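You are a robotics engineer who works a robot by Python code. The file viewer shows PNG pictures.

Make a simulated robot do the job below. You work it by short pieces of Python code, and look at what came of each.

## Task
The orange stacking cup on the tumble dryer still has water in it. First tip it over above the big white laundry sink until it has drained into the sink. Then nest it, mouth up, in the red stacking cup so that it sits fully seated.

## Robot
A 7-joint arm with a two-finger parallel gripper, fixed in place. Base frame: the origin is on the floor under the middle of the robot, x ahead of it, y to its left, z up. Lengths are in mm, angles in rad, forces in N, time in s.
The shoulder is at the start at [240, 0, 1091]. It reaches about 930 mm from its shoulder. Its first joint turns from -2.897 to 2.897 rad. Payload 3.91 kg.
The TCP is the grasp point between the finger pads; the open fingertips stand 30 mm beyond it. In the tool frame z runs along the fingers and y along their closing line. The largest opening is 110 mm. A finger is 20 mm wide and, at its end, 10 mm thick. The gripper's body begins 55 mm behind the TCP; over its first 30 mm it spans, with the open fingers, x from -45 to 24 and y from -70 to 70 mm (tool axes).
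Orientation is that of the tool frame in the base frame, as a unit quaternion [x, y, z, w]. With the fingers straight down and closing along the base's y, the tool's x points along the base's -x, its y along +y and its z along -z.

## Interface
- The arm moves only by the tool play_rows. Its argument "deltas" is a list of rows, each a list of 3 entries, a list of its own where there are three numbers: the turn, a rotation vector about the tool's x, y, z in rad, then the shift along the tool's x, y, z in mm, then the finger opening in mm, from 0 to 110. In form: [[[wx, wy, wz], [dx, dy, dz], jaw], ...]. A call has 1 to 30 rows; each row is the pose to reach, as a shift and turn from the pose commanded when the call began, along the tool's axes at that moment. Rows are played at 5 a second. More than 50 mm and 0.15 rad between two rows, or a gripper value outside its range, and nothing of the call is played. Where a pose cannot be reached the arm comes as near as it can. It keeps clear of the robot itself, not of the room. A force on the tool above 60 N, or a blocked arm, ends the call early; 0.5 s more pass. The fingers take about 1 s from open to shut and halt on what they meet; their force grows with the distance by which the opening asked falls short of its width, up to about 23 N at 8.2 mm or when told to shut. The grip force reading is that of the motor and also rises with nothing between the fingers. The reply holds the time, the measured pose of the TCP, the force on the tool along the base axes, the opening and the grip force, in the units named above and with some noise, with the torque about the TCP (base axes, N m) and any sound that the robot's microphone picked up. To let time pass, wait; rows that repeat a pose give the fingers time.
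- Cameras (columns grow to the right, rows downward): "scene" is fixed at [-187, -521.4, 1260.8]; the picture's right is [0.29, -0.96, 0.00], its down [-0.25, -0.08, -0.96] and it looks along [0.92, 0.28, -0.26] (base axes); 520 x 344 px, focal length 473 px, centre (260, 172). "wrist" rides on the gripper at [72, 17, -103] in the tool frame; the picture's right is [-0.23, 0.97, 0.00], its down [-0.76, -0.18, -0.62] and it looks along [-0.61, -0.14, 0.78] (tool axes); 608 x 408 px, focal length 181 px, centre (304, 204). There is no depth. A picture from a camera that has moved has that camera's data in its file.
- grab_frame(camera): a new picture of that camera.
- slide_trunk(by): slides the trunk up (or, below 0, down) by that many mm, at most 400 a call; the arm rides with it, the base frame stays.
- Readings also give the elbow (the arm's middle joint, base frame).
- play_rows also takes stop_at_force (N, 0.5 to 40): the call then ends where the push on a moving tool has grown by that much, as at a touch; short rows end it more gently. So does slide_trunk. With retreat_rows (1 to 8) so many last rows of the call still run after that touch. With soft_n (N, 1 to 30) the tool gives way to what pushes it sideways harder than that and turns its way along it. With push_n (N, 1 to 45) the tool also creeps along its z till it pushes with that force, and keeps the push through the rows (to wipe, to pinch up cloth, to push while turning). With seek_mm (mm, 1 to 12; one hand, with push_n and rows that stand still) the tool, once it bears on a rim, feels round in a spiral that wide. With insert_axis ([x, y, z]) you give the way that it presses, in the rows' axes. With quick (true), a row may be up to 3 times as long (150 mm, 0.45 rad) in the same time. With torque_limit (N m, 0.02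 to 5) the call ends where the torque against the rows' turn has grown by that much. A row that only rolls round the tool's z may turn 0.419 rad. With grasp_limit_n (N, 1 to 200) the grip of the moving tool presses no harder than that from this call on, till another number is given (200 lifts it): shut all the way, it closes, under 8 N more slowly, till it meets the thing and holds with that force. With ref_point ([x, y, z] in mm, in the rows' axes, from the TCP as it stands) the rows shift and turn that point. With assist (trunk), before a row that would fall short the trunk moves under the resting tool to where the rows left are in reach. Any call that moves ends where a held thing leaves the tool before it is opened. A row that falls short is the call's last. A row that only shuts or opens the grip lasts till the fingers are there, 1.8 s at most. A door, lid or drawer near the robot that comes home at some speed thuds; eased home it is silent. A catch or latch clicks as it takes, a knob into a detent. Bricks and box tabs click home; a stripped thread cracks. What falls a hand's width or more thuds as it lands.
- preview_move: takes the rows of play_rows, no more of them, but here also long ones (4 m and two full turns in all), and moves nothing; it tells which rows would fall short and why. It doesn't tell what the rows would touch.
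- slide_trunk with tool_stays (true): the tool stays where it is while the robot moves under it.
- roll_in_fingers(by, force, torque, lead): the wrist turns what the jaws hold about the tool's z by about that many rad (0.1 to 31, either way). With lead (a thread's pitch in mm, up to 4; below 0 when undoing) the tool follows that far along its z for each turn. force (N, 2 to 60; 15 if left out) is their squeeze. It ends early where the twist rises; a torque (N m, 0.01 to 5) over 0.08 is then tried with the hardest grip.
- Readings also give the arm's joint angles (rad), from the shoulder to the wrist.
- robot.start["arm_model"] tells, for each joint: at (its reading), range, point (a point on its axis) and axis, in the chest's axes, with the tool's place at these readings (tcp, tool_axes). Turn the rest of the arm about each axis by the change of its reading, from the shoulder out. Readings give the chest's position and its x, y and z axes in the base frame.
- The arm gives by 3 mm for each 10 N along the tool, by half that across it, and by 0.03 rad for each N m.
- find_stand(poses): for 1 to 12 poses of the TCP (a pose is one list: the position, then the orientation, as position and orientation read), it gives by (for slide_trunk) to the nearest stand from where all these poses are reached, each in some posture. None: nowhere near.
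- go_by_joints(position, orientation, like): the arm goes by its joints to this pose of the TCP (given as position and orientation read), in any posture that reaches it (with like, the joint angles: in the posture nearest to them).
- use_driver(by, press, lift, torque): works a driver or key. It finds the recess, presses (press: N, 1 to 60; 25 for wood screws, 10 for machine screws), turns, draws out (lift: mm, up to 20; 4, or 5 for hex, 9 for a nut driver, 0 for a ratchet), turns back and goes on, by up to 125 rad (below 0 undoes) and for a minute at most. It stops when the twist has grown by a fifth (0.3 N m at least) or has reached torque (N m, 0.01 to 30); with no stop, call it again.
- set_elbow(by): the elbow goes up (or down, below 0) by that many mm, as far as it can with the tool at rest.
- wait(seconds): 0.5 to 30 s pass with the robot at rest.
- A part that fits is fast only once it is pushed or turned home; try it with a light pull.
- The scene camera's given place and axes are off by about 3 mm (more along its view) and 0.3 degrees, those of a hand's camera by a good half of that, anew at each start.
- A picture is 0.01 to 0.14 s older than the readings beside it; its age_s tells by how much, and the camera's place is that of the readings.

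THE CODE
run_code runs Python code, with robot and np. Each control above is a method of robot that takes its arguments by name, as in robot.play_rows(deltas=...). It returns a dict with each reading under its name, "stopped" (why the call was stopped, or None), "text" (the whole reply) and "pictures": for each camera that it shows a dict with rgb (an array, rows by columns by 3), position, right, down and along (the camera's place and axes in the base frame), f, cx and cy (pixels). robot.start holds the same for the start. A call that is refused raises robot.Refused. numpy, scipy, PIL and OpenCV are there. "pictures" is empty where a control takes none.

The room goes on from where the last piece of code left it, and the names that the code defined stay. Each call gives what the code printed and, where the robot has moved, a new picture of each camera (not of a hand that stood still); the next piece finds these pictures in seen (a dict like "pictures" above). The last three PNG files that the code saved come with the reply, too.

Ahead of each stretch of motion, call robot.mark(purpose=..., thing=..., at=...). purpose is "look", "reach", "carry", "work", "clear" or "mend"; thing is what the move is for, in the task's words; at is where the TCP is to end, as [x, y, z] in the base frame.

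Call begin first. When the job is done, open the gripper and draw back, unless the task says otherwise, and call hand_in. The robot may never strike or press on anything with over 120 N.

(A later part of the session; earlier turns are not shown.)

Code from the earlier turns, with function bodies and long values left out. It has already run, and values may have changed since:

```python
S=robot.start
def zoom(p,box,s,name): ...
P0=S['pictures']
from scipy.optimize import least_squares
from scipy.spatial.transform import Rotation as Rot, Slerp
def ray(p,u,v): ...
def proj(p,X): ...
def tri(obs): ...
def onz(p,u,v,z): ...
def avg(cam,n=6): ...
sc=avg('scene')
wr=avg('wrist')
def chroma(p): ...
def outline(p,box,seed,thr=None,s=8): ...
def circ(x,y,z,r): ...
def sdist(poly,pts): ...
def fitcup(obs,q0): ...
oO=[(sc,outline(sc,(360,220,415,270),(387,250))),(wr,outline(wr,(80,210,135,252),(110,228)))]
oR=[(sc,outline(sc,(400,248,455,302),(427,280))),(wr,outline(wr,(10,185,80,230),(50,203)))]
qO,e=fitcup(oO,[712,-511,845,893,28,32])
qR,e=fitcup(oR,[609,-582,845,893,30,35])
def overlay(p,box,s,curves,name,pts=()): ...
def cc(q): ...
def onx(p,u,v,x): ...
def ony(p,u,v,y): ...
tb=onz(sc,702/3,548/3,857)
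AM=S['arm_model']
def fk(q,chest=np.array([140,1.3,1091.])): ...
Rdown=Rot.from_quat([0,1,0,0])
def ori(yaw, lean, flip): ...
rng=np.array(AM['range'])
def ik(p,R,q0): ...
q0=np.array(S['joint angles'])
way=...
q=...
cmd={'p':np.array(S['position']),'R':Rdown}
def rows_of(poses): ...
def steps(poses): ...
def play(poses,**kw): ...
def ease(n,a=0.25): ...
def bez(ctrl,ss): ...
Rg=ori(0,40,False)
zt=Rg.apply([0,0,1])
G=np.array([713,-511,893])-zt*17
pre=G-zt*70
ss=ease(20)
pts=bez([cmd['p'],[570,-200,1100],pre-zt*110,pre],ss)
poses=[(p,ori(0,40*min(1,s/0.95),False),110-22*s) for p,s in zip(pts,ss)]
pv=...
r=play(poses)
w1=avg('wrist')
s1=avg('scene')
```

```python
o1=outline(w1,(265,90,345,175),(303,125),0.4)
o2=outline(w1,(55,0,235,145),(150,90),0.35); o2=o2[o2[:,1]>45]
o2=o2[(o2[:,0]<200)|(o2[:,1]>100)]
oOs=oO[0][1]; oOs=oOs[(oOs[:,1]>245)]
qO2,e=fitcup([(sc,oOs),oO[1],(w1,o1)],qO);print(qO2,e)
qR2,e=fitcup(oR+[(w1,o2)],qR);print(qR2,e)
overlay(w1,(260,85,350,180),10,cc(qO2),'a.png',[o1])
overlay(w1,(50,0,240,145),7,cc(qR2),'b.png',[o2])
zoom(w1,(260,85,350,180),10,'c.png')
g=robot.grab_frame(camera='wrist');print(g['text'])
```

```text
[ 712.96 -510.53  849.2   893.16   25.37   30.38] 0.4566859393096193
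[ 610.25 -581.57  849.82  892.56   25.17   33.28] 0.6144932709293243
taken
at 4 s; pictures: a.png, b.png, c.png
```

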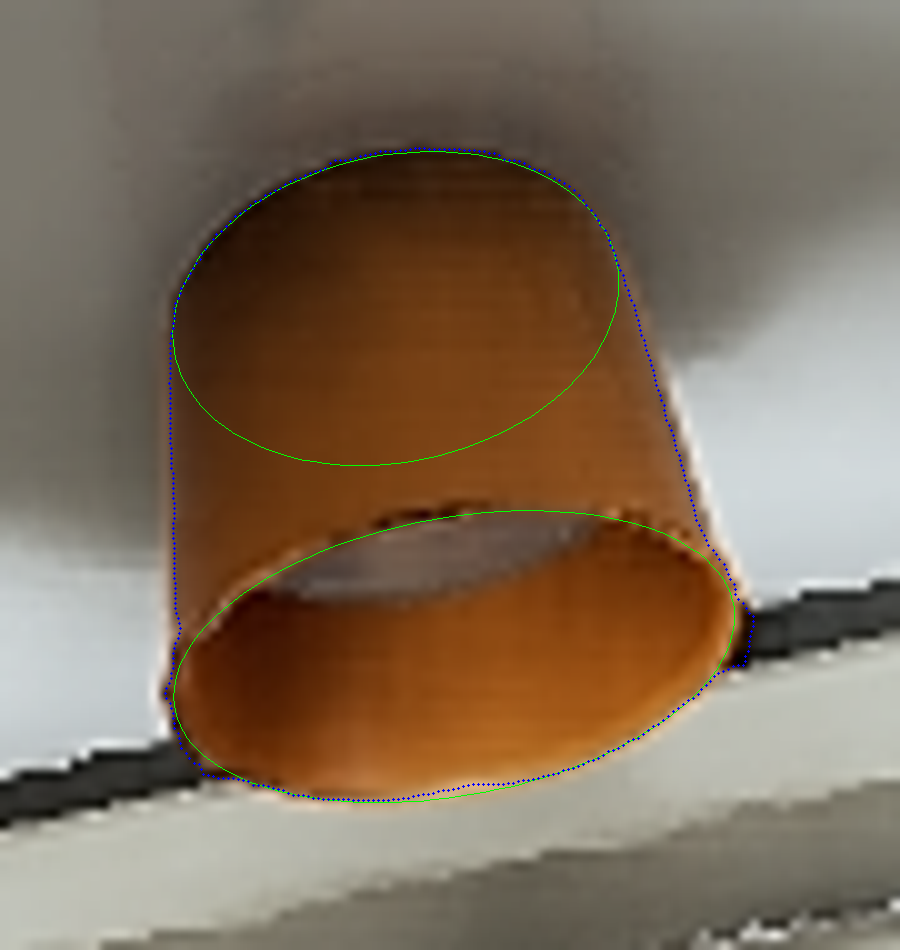

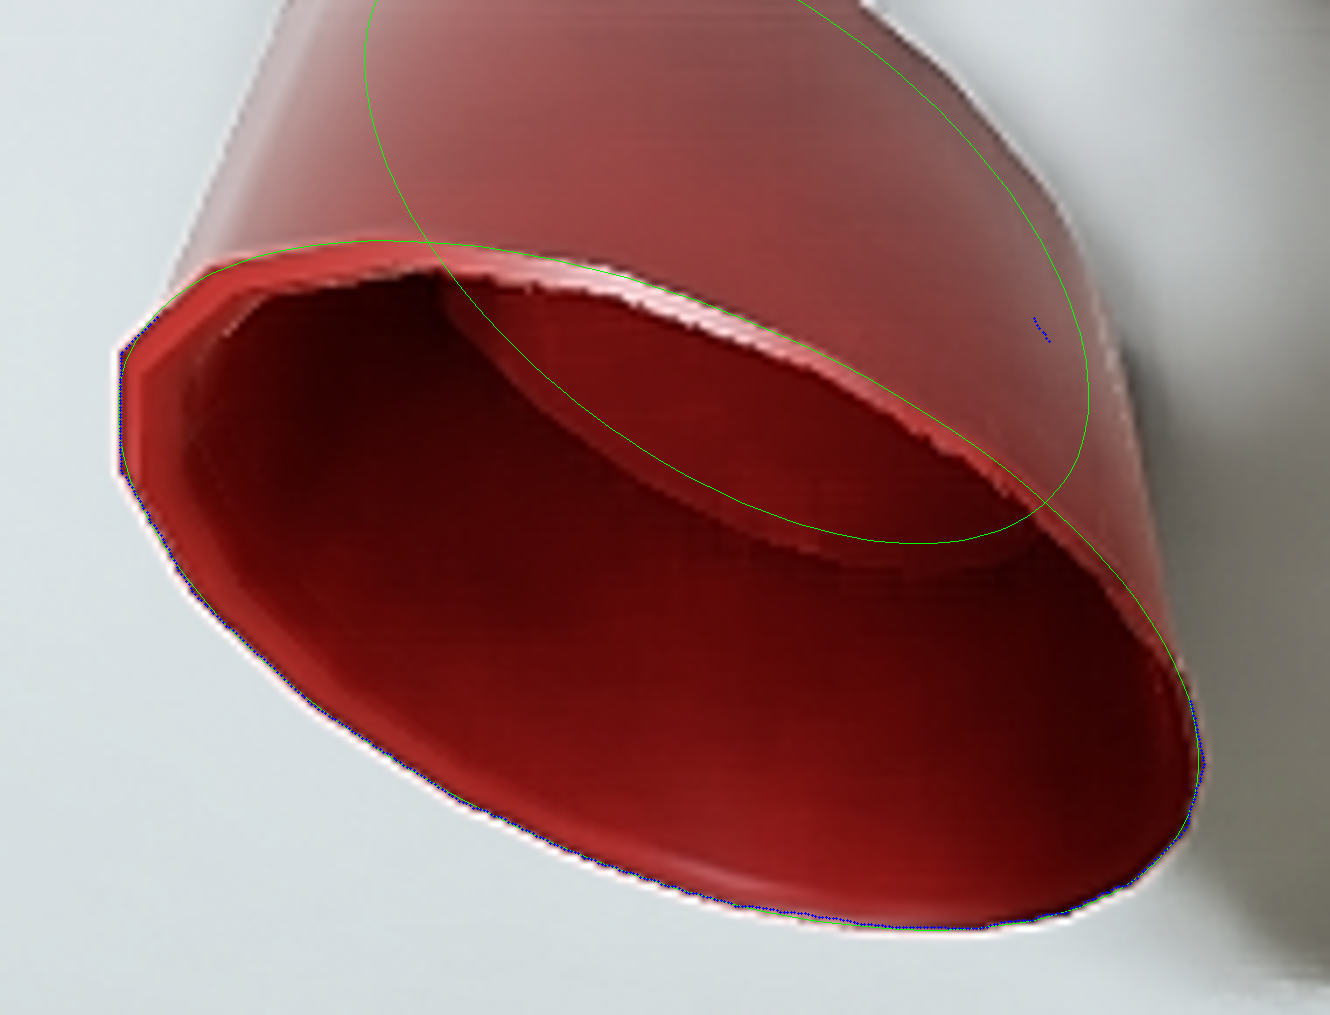

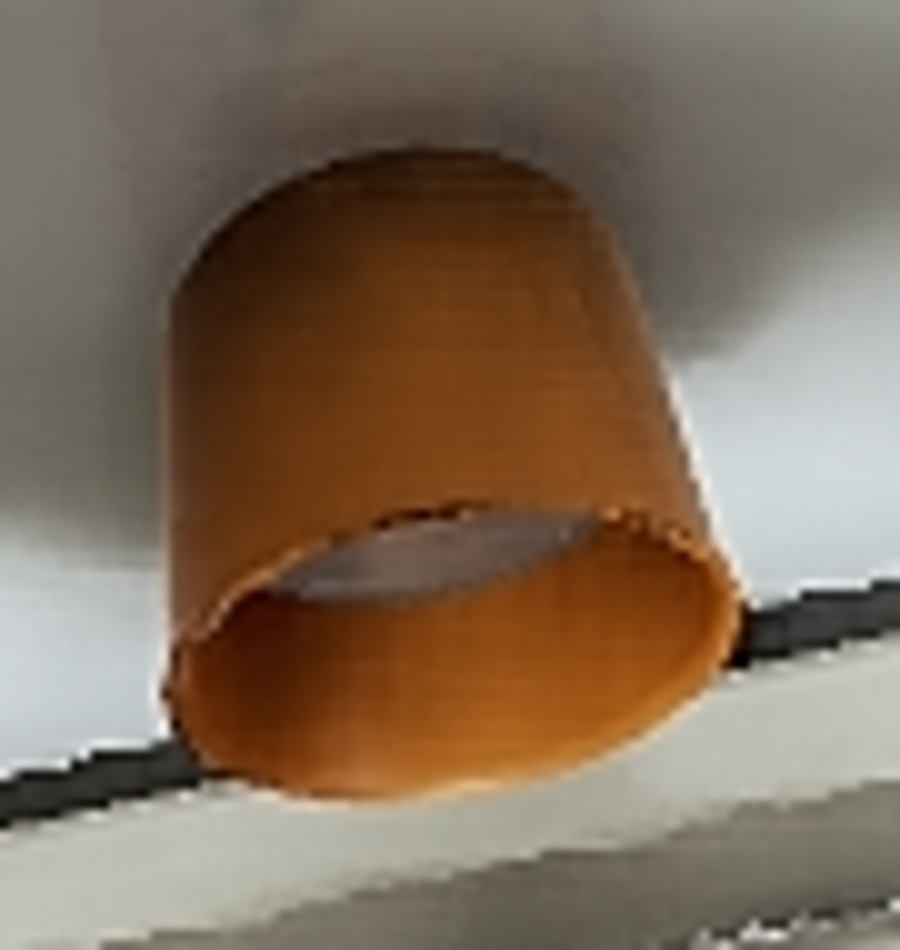

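```python
def tcp_from_cam(p,R): return p['position']-R.apply([72,17,-103])
Rm=Rot.from_quat(r['orientation'])
print(tcp_from_cam(w1,Rm), r['position'], tcp_from_cam(r['pictures']['wrist'],Rm) if r['pictures'] else None)
print(tcp_from_cam(wr,Rdown),tcp_from_cam(P0['wrist'],Rdown))
for i in range(4):
    g=robot.grab_frame(camera='wrist');print(tcp_from_cam(g['pictures']['wrist'],Rm),g.keys())
def fing(p,R,gap):
    return [p+R.apply([[-10,s*gap/2,30],[10,s*gap/2,30],[10,s*gap/2,-30],[-10,s*gap/2,-30]]) for s in(1,-1)]
T=tcp_from_cam(w1,Rm)
overlay(w1,(180,90,440,260),5,fing(T,Rm,90.3),'a.png')
overlay(s1,(340,180,450,270),10,fing(T,Rm,90.3),'b.png')
```

```text
[ 654.48 -511.1   955.04] [655.1, -512.7, 956.5] None
[ 550.5   72.4 1109.3] [ 550.5   72.4 1109.3]
[ 654.48 -511.1   955.04] dict_keys(['stopped', 'text', 'taken', 'pictures'])
[ 654.48 -511.1   955.04] dict_keys(['stopped', 'text', 'taken', 'pictures'])
[ 654.48 -511.1   955.04] dict_keys(['stopped', 'text', 'taken', 'pictures'])
[ 654.48 -511.1   955.04] dict_keys(['stopped', 'text', 'taken', 'pictures'])
at 4 s; pictures: a.png, b.png
```

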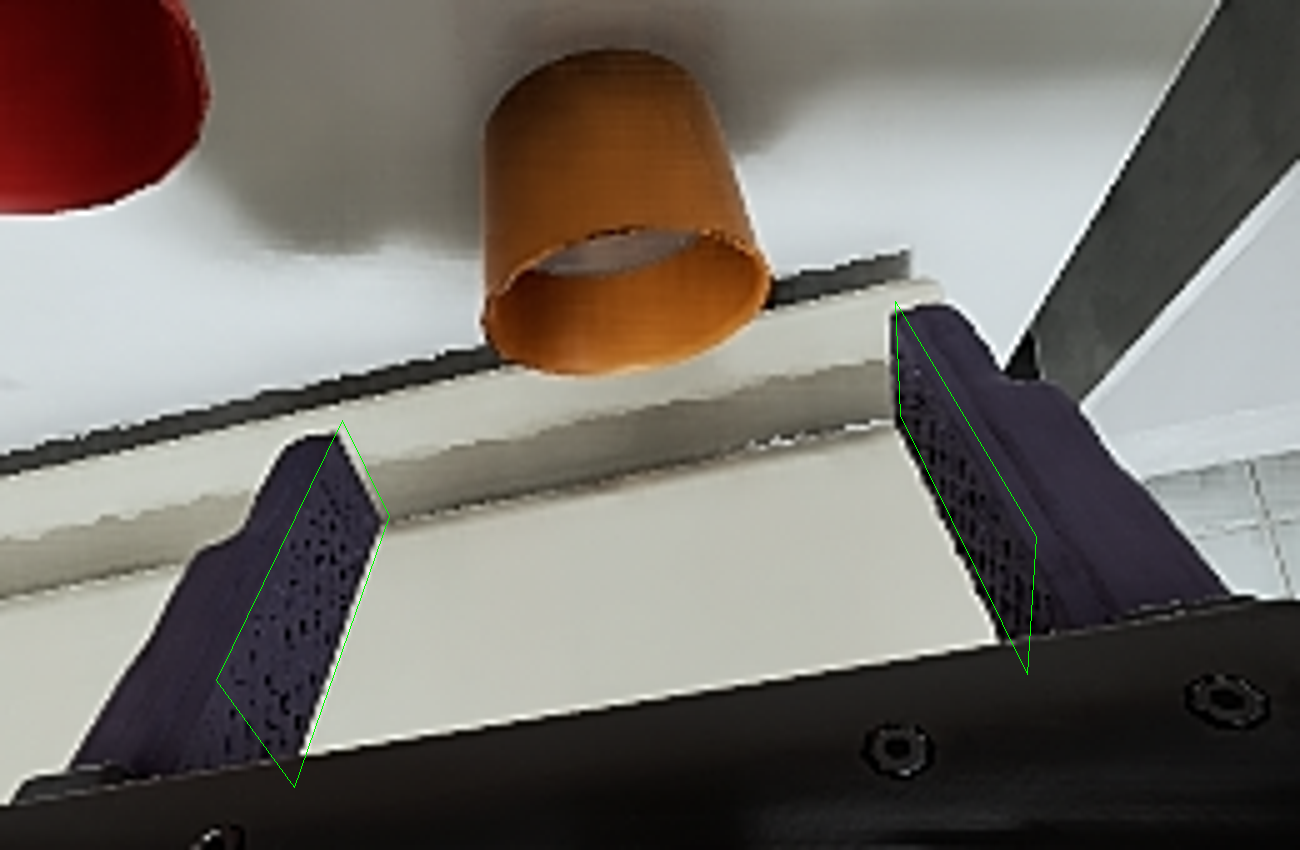

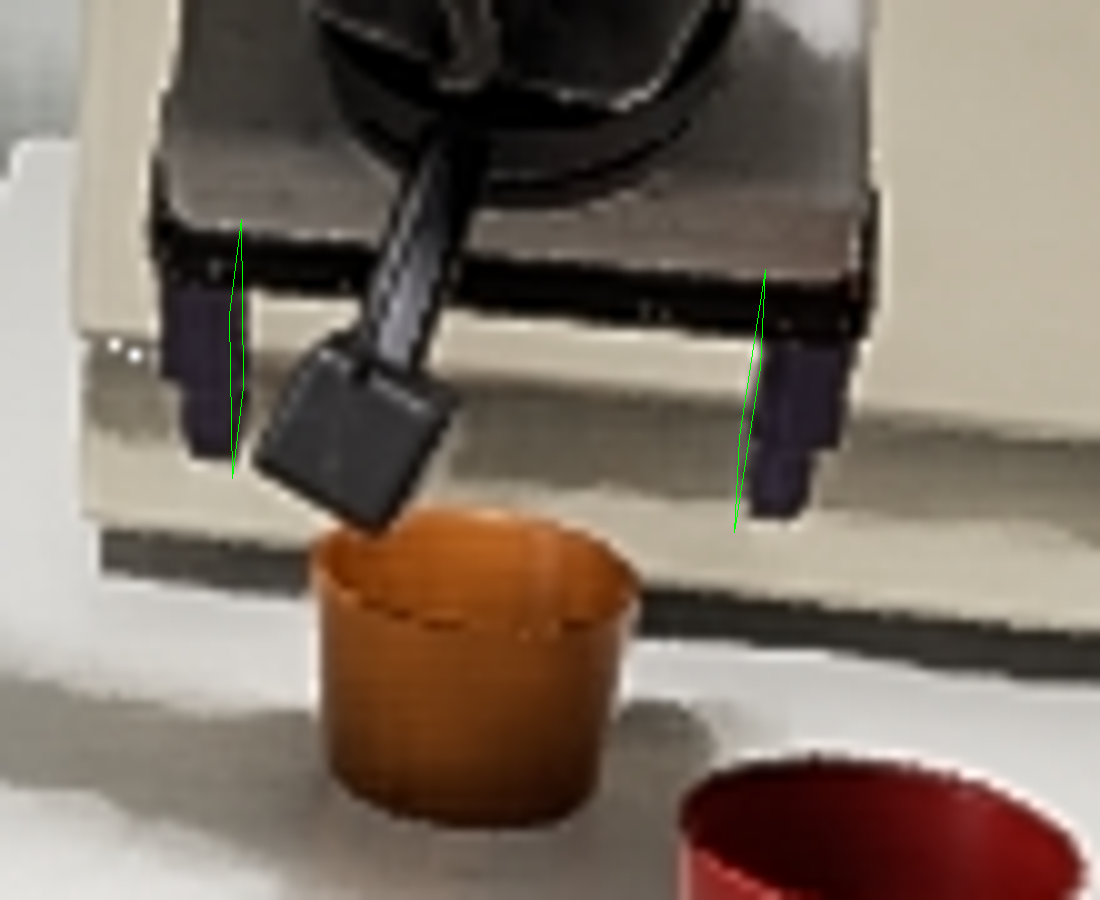

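```python
cmd['p']=np.array([654.8,-512.2,956.3])
G=np.array([713,-510.8,892.3])-zt*16
robot.mark(purpose='reach',thing='orange stacking cup',at=G.tolist())
p0=cmd['p'].copy()
r=play([(p0+(G-p0)*s,Rg,88-12*s) for s in ease(6,0.4)])
w2=avg('wrist');s2=avg('scene')
Rm=Rot.from_quat(r['orientation']);print(tcp_from_cam(w2,Rm))
overlay(w2,(180,70,440,260),5,cc(qO2)+fing(np.array(r['position']),Rm,r['finger_gap'])+fing(np.array(r['position']),Rm,61),'a.png')
zoom(s2,(330,180,460,310),8,'b.png')
```

```text
time: 5.8
position: [703.9, -511.7, 905.0]
orientation: [-0.001, 0.94, 0.003, 0.34]
wrist_force: [0.0, 0.1, -0.1]
wrist_torque: [0.02, -0.02, 0.0]
finger_gap: 76.0
grasp_force: 0.0
joint angles: [0.363, 1.735, 1.864, 1.326, -1.107, -1.433, -1.773]
elbow: [559.4, -158.1, 1139.2]
joints allow a turn about the tool's z of: [4.887, -2.094]
trunk travel left (down, up): [-606.0, 76.0]
chest position: [140.1, -0.5, 1092.5]
chest axes: [[1.0, 0.0, 0.0001], [0.0, 1.0, 0.0], [-0.0001, 0.0, 1.0]]
cmd [ 702.72 -510.8   904.56] rot err [4.96 4.01 3.93]
[ 704.   -510.26  905.41]
at 6 s; pictures: scene, wrist, a.png, b.png
```

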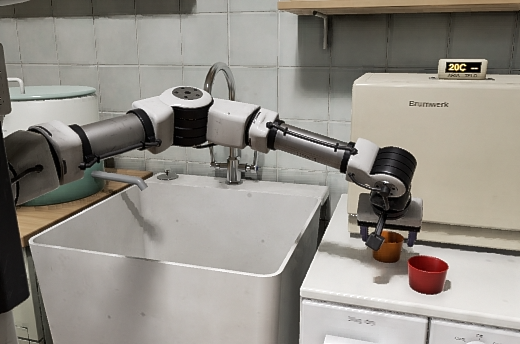

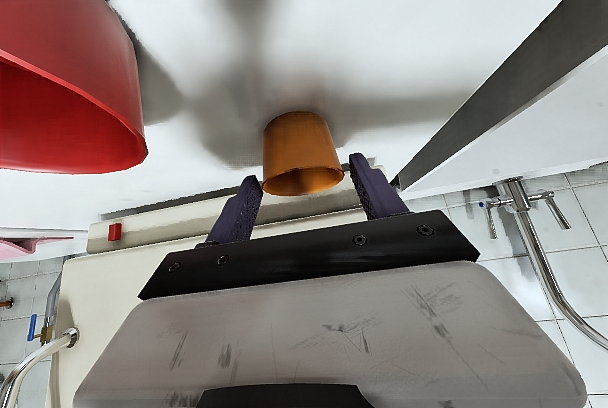

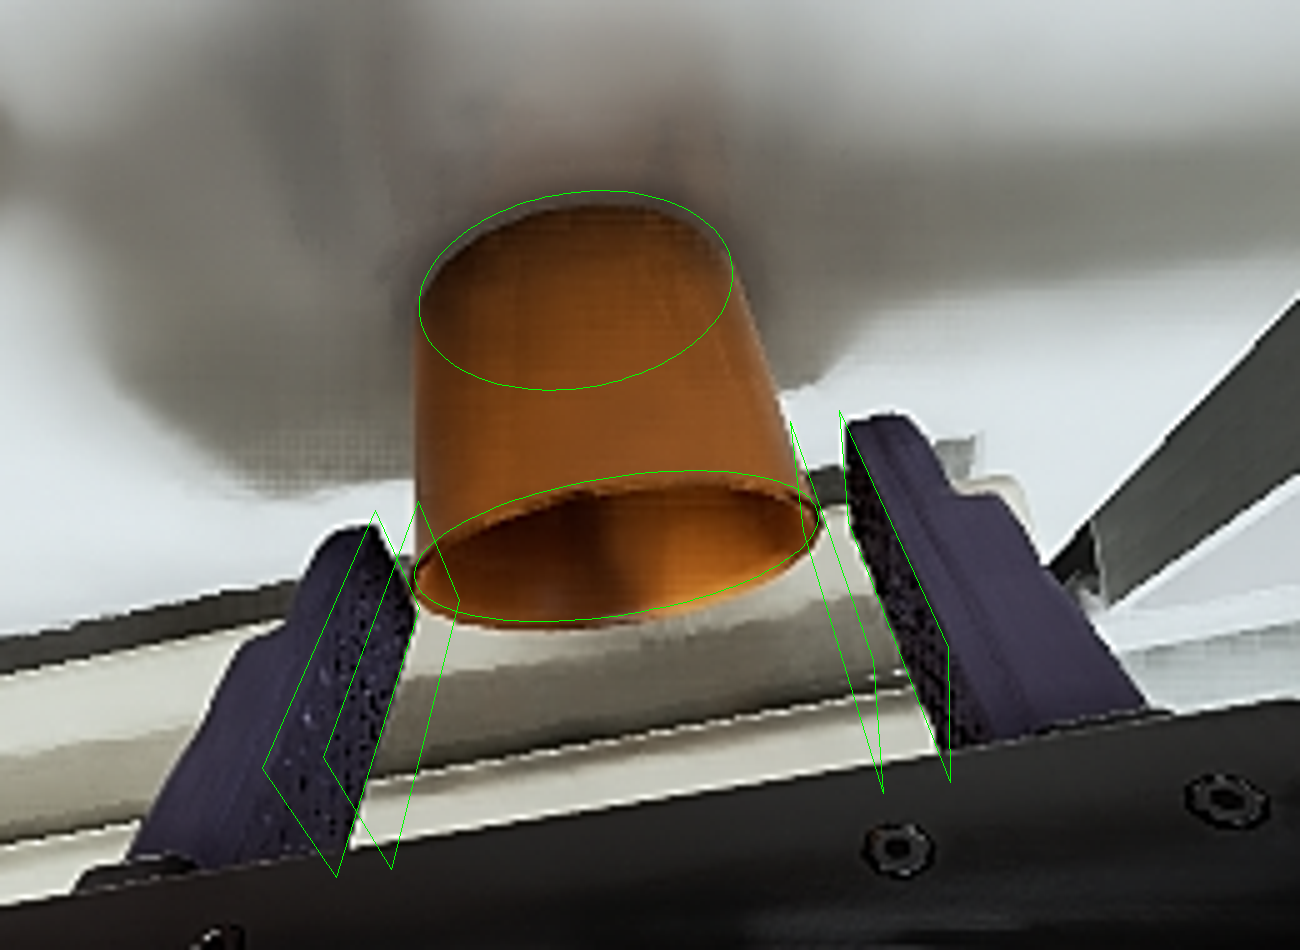

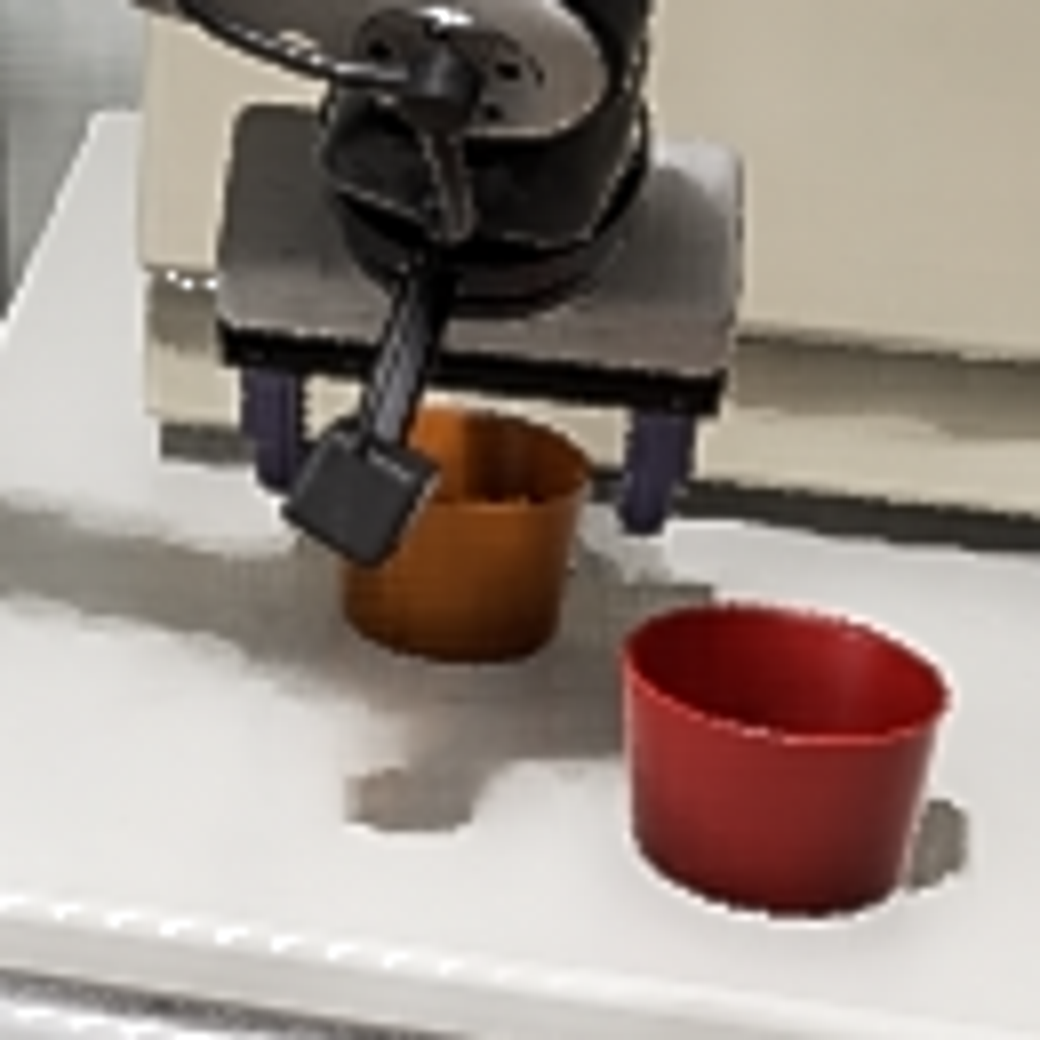

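```python
r=play([(G,Rg,0)],grasp_limit_n=14)
w3=avg('wrist')
overlay(w3,(180,70,440,260),5,cc(qO2),'a.png')
```

```text
time: 7.2
position: [703.6, -510.0, 906.0]
orientation: [0.0, 0.94, 0.0, 0.341]
wrist_force: [0.4, -0.7, 0.4]
mean force: [-0.12, -0.15, -0.01]
wrist_torque: [0.0, -0.01, -0.01]
finger_gap: 59.3
grasp_force: 12.6
joint angles: [0.36, 1.735, 1.862, 1.335, -1.103, -1.433, -1.778]
elbow: [561.4, -157.5, 1141.1]
joints allow a turn about the tool's z of: [4.887, -2.094]
trunk travel left (down, up): [-606.0, 76.0]
chest position: [140.2, -0.5, 1092.4]
chest axes: [[1.0, 0.0, 0.0], [0.0, 1.0, 0.0], [0.0, 0.0, 1.0]]
cmd [ 702.72 -510.8   904.56] rot err [0.   2.13 0.  ]
at 7 s; pictures: scene, wrist, a.png
```

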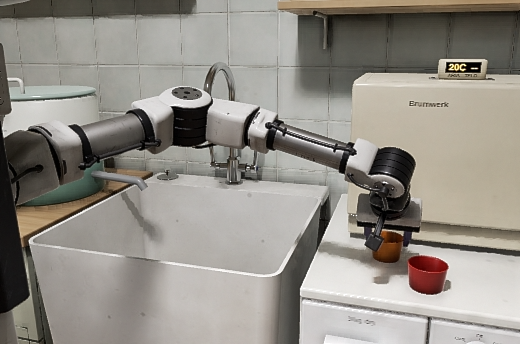

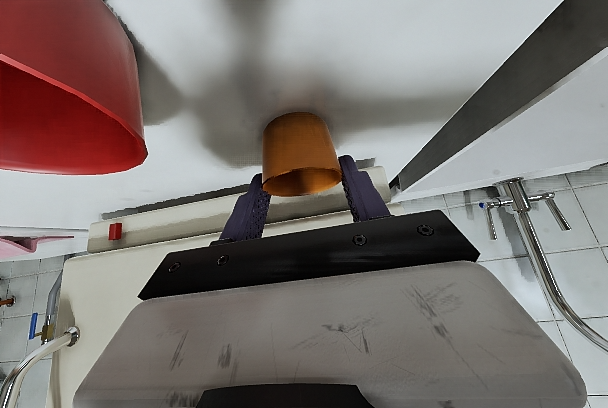

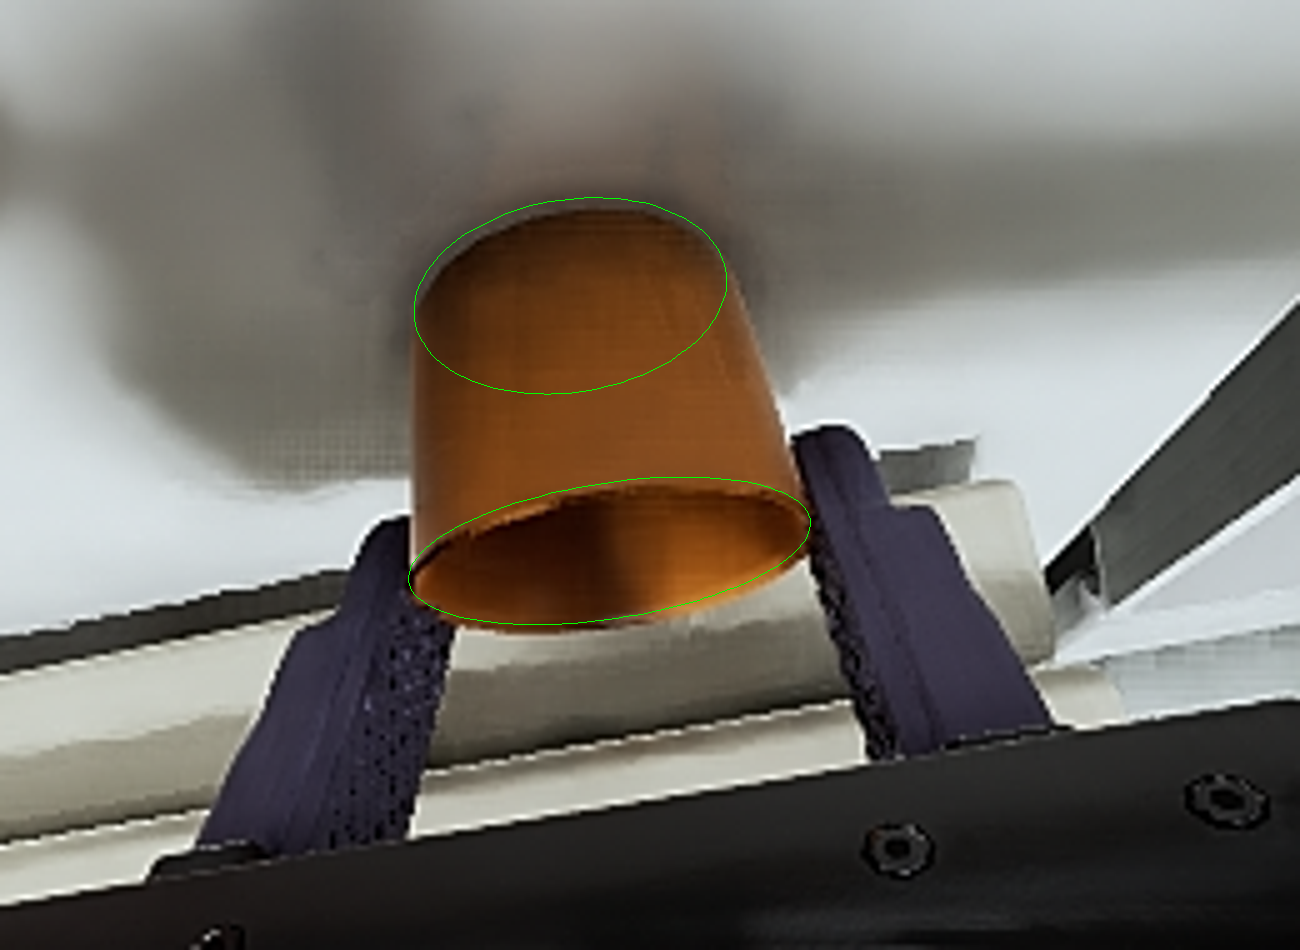

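```python
ct=np.array([0,0,16.])
def cpose(C,yaw,tilt,j=0):
    R=ori(yaw,40-tilt,False);return (np.array(C)-R.apply(ct),R,j)
def lipC(lip,yaw,tilt):
    h=np.array([np.cos(np.radians(yaw)),np.sin(np.radians(yaw)),0]);t=np.radians(tilt)
    return np.array(lip)-30.5*(np.cos(t)*h-np.sin(t)*np.array([0,0,1]))
def pourpose(tilt):
    s=tilt/130;yaw=48+62*s
    return cpose(lipC([735,-105,945+15*s*s],yaw,tilt),yaw,tilt)
C0=G+Rg.apply(ct);C1=lipC([735,-105,945],48,0)
ss=ease(22,0.35)
pts=bez([C0,C0+[-5,0,85],C0+[-15,60,65],C1],ss)
carry=[cpose(p,48*np.clip((p[1]-C0[1])/(C1[1]-C0[1]),0,1),0) for p in pts]
print(pts[:8],steps(carry))
print(robot.preview_move(deltas=rows_of(carry+[pourpose(t) for t in(20,40,60,80,100,115,130)]))['text'])
robot.mark(purpose='carry',thing='orange stacking cup',at=carry[-1][0].tolist())
r=play(carry)
w4=avg('wrist',3);zoom(w4,(180,70,440,260),5,'a.png')
```

```text
[[ 712.93 -510.8   893.5 ]
 [ 712.65 -510.71  897.89]
 [ 712.06 -510.12  906.36]
 [ 710.98 -507.67  919.19]
 [ 709.25 -499.5   934.86]
 [ 707.35 -481.27  947.32]
 [ 706.09 -455.85  953.53]
 [ 705.51 -426.96  955.87]] (np.float64(28.99161902001188), 0.06459297575815401)
every row is in reach
time: 11.8
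position: [707.6, -135.6, 958.6]
orientation: [-0.381, 0.858, 0.137, 0.315]
wrist_force: [0.1, -0.9, -0.4]
wrist_torque: [0.0, -0.02, 0.04]
finger_gap: 59.3
grasp_force: 12.5
joint angles: [-0.431, 1.932, 1.745, 2.009, -1.342, -1.772, -2.367]
elbow: [561.5, 110.0, 1215.1]
joints allow a turn about the tool's z of: [5.411, -0.698]
trunk travel left (down, up): [-606.0, 76.0]
chest position: [140.2, -0.5, 1092.8]
chest axes: [[1.0, 0.0, 0.0], [0.0, 1.0, 0.0], [0.0, 0.0, 1.0]]
cmd [ 707.71 -135.31  957.26] rot err [-0.8  -5.94 -3.76]
at 12 s; pictures: scene, wrist, a.png
```

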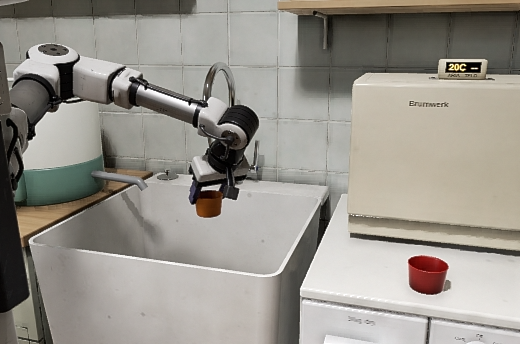

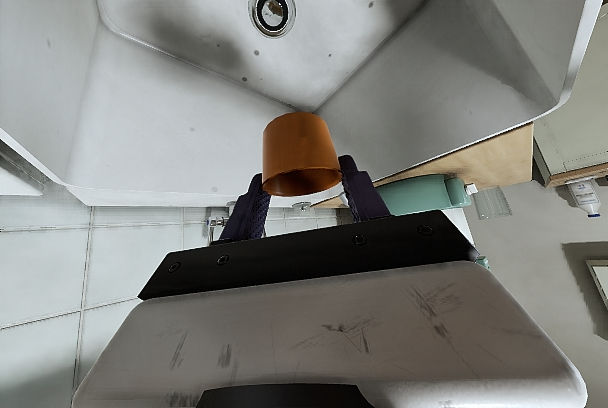

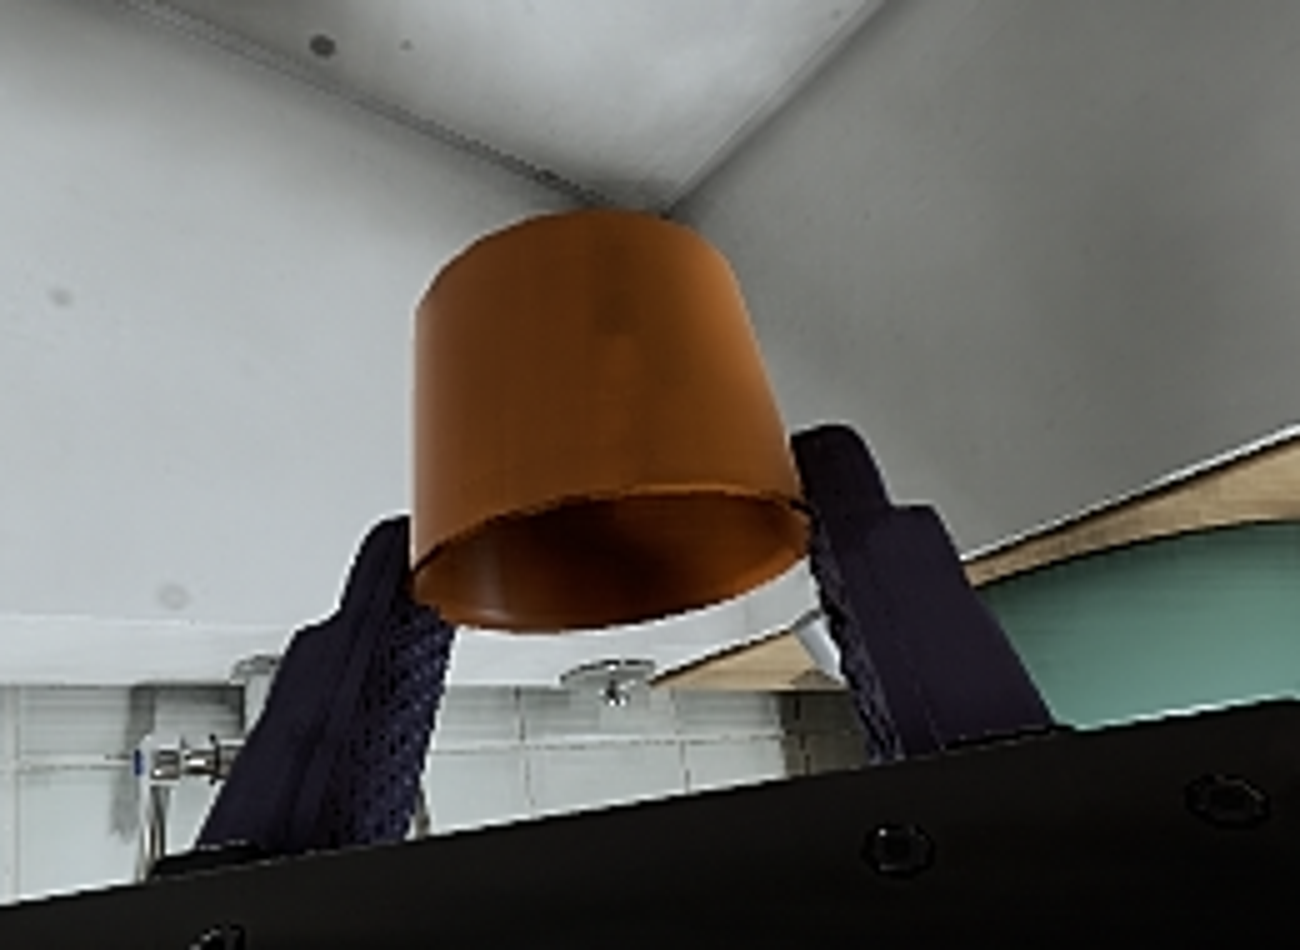

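```python
ts=np.r_[2,7,13,19,25,31,np.linspace(36,85,15)]
pp=[pourpose(t) for t in ts];print(steps(pp))
robot.mark(purpose='work',thing='orange stacking cup',at=pourpose(130)[0].tolist())
r=play(pp)
w5=avg('wrist',1);zoom(w5,(180,70,440,260),5,'a.png')
s5=avg('scene',1);zoom(s5,(0,40,340,320),4,'b.png')
```

```text
(np.float64(4.936184743370591), 0.11600981489917718)
time: 16.5
position: [737.3, -94.2, 994.8]
orientation: [-0.646, 0.66, -0.267, -0.277]
wrist_force: [0.6, -0.6, -0.7]
wrist_torque: [-0.01, 0.04, 0.04]
finger_gap: 59.4
grasp_force: 12.2
joint angles: [-0.948, 1.365, 1.274, 1.791, -1.983, -1.333, -2.365]
elbow: [473.6, 268.4, 1029.0]
joints allow a turn about the tool's z of: [5.411, -1.222]
trunk travel left (down, up): [-606.0, 76.0]
chest position: [139.2, 0.6, 1089.9]
chest axes: [[1.0, 0.0, 0.0], [0.0, 1.0, 0.0001], [0.0, -0.0001, 1.0]]
cmd [735.22 -96.35 993.11] rot err [-3.9   5.54  1.82]
at 17 s; pictures: scene, wrist, a.png, b.png
```

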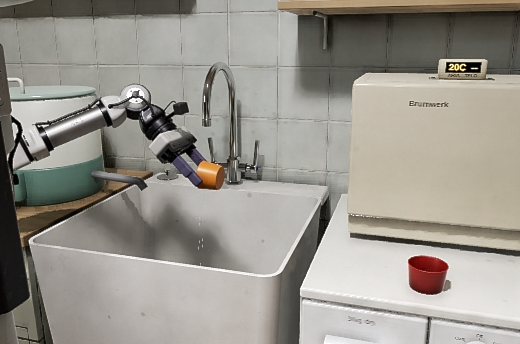

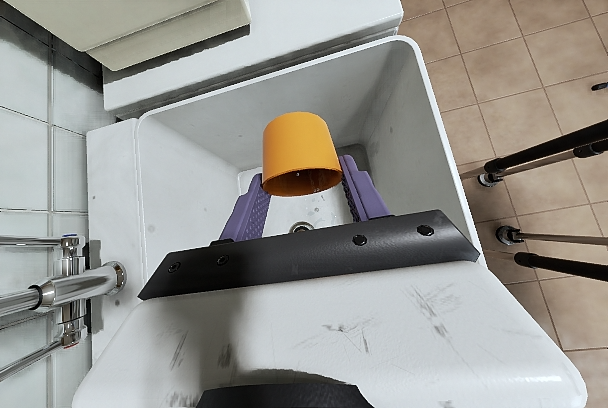

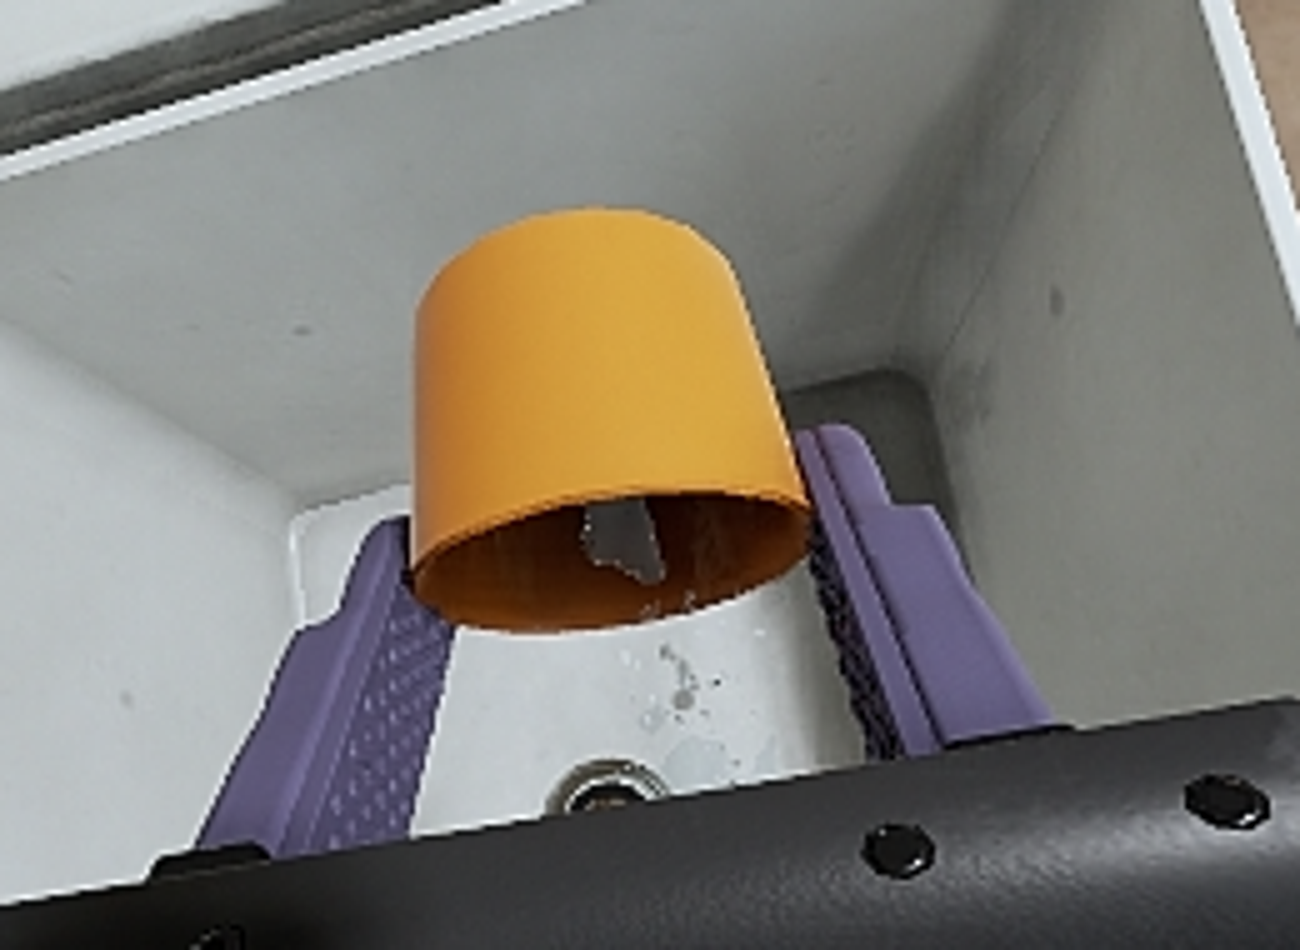

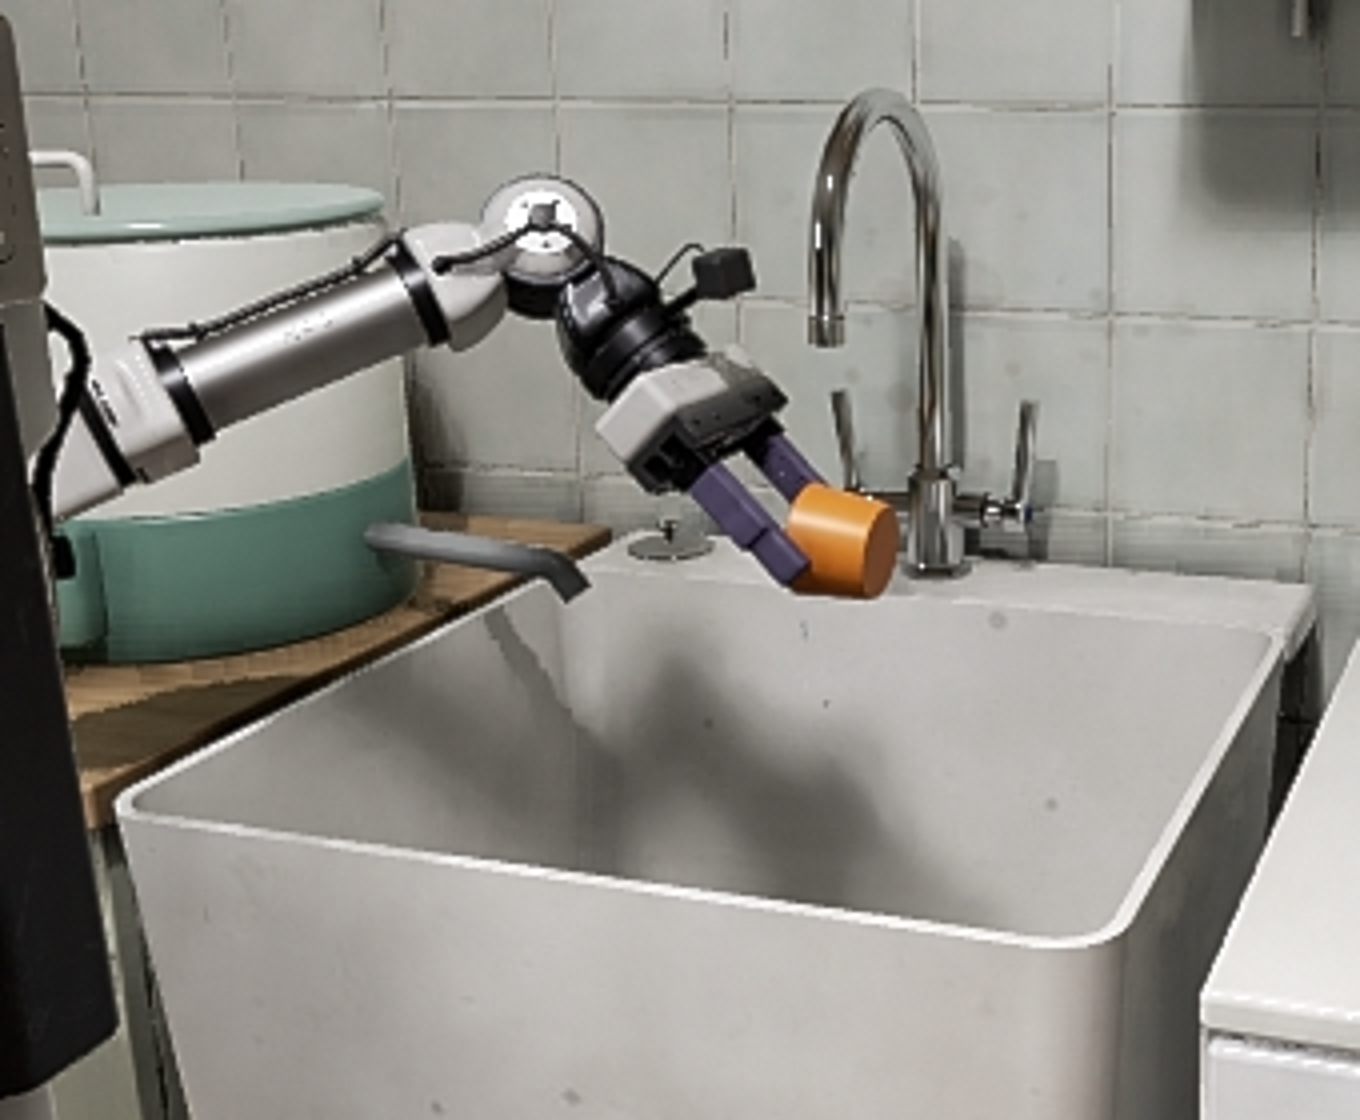

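```python
def pourpose2(tilt):
    s=tilt/130;yaw=48+62*s;u=max(0,(tilt-85)/45)
    return cpose(lipC([735,-105-15*u,945+15*s*s+65*u],yaw,tilt),yaw,tilt)
ts=[88,94,100,106,112,118,123,127,130]
pp=[pourpose2(t) for t in ts];print(steps(pp))
q=np.array(r['joint angles'])
for p,R,j in pp:
    q,e=ik(p,R,q);pt=fk(q)[2]
    seg=pt[3]+np.linspace(0,1,50)[:,None]*(pt[5]-pt[3])
    d=np.hypot(np.maximum(0,548-seg[:,0]),np.maximum(0,seg[:,2]-860)).min()
    print(q,pt[3].round(),pt[5].round(),round(d))
print(robot.preview_move(deltas=rows_of(pp))['text'])
```

```text
(np.float64(8.605866515236675), 0.11600981489917717)
[-0.97  1.34  1.27  1.81 -1.99 -1.3  -2.37] [ 468.  272. 1018.] [ 735.   57. 1135.] 177
[-1.    1.28  1.25  1.84 -2.   -1.25 -2.39] [456. 277. 999.] [ 726.   73. 1126.] 165
[-1.04  1.22  1.23  1.87 -2.01 -1.18 -2.4 ] [442. 280. 979.] [ 715.   86. 1116.] 154
[-1.07  1.16  1.22  1.91 -2.01 -1.12 -2.41] [429. 280. 958.] [ 704.   96. 1105.] 143
[-1.11  1.09  1.21  1.95 -2.01 -1.05 -2.41] [415. 278. 936.] [ 691.  103. 1092.] 132
[-1.14  1.02  1.21  1.99 -2.   -0.98 -2.42] [401. 272. 914.] [ 678.  107. 1078.] 121
[-1.16  0.96  1.21  2.03 -1.98 -0.92 -2.41] [390. 266. 895.] [ 667.  108. 1066.] 113
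[-1.18  0.91  1.21  2.05 -1.97 -0.87 -2.4 ] [381. 258. 879.] [ 659.  108. 1056.] 106
[-1.19  0.87  1.21  2.07 -1.96 -0.83 -2.4 ] [375. 252. 868.] [ 653.  106. 1048.] 101
every row is in reach
at 20 s; pictures: scene, wrist
```

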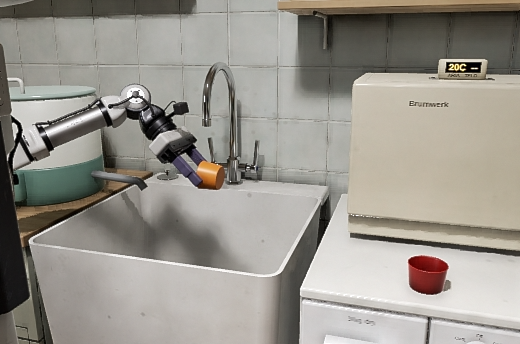

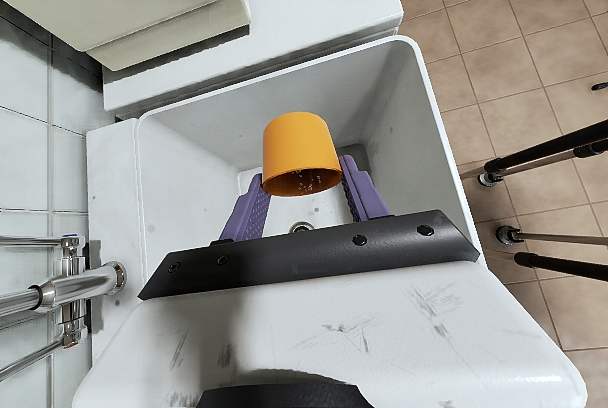

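```python
robot.mark(purpose='work',thing='orange stacking cup',at=pp[-1][0].tolist())
r=play(pp)
print(robot.wait(seconds=2)['text'])
w5=avg('wrist',1);zoom(w5,(230,90,390,220),8,'a.png')
s5=avg('scene',1);zoom(s5,(0,40,340,320),4,'b.png')
```

```text
time: 22.5
position: [724.2, -85.9, 1049.9]
orientation: [0.577, -0.404, 0.58, 0.408]
wrist_force: [0.0, -0.8, -0.3]
wrist_torque: [-0.02, 0.02, 0.02]
finger_gap: 59.4
grasp_force: 12.5
joint angles: [-1.189, 0.86, 1.201, 2.068, -1.962, -0.841, -2.398]
elbow: [373.4, 249.5, 871.5]
joints allow a turn about the tool's z of: [5.411, -1.222]
trunk travel left (down, up): [-606.0, 76.0]
chest position: [139.2, 0.7, 1090.2]
chest axes: [[1.0, 0.0, 0.0], [0.0, 1.0, 0.0], [0.0, 0.0, 1.0]]
cmd [ 722.82  -86.54 1048.36] rot err [-7.07 -0.23 -2.16]
time: 24.5
position: [724.2, -85.7, 1049.5]
orientation: [0.578, -0.405, 0.58, 0.407]
wrist_force: [0.7, 0.1, -0.3]
mean force: [0.1, 0.21, -0.2]
wrist_torque: [0.0, -0.02, 0.0]
finger_gap: 59.4
grasp_force: 12.7
joint angles: [-1.189, 0.862, 1.201, 2.068, -1.962, -0.843, -2.398]
elbow: [373.4, 249.5, 871.5]
trunk travel left (down, up): [-606.0, 76.0]
chest position: [139.2, 0.7, 1090.2]
chest axes: [[1.0, 0.0, 0.0], [0.0, 1.0, 0.0], [0.0, 0.0, 1.0]]
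at 24 s; pictures: scene, wrist, a.png, b.png
```

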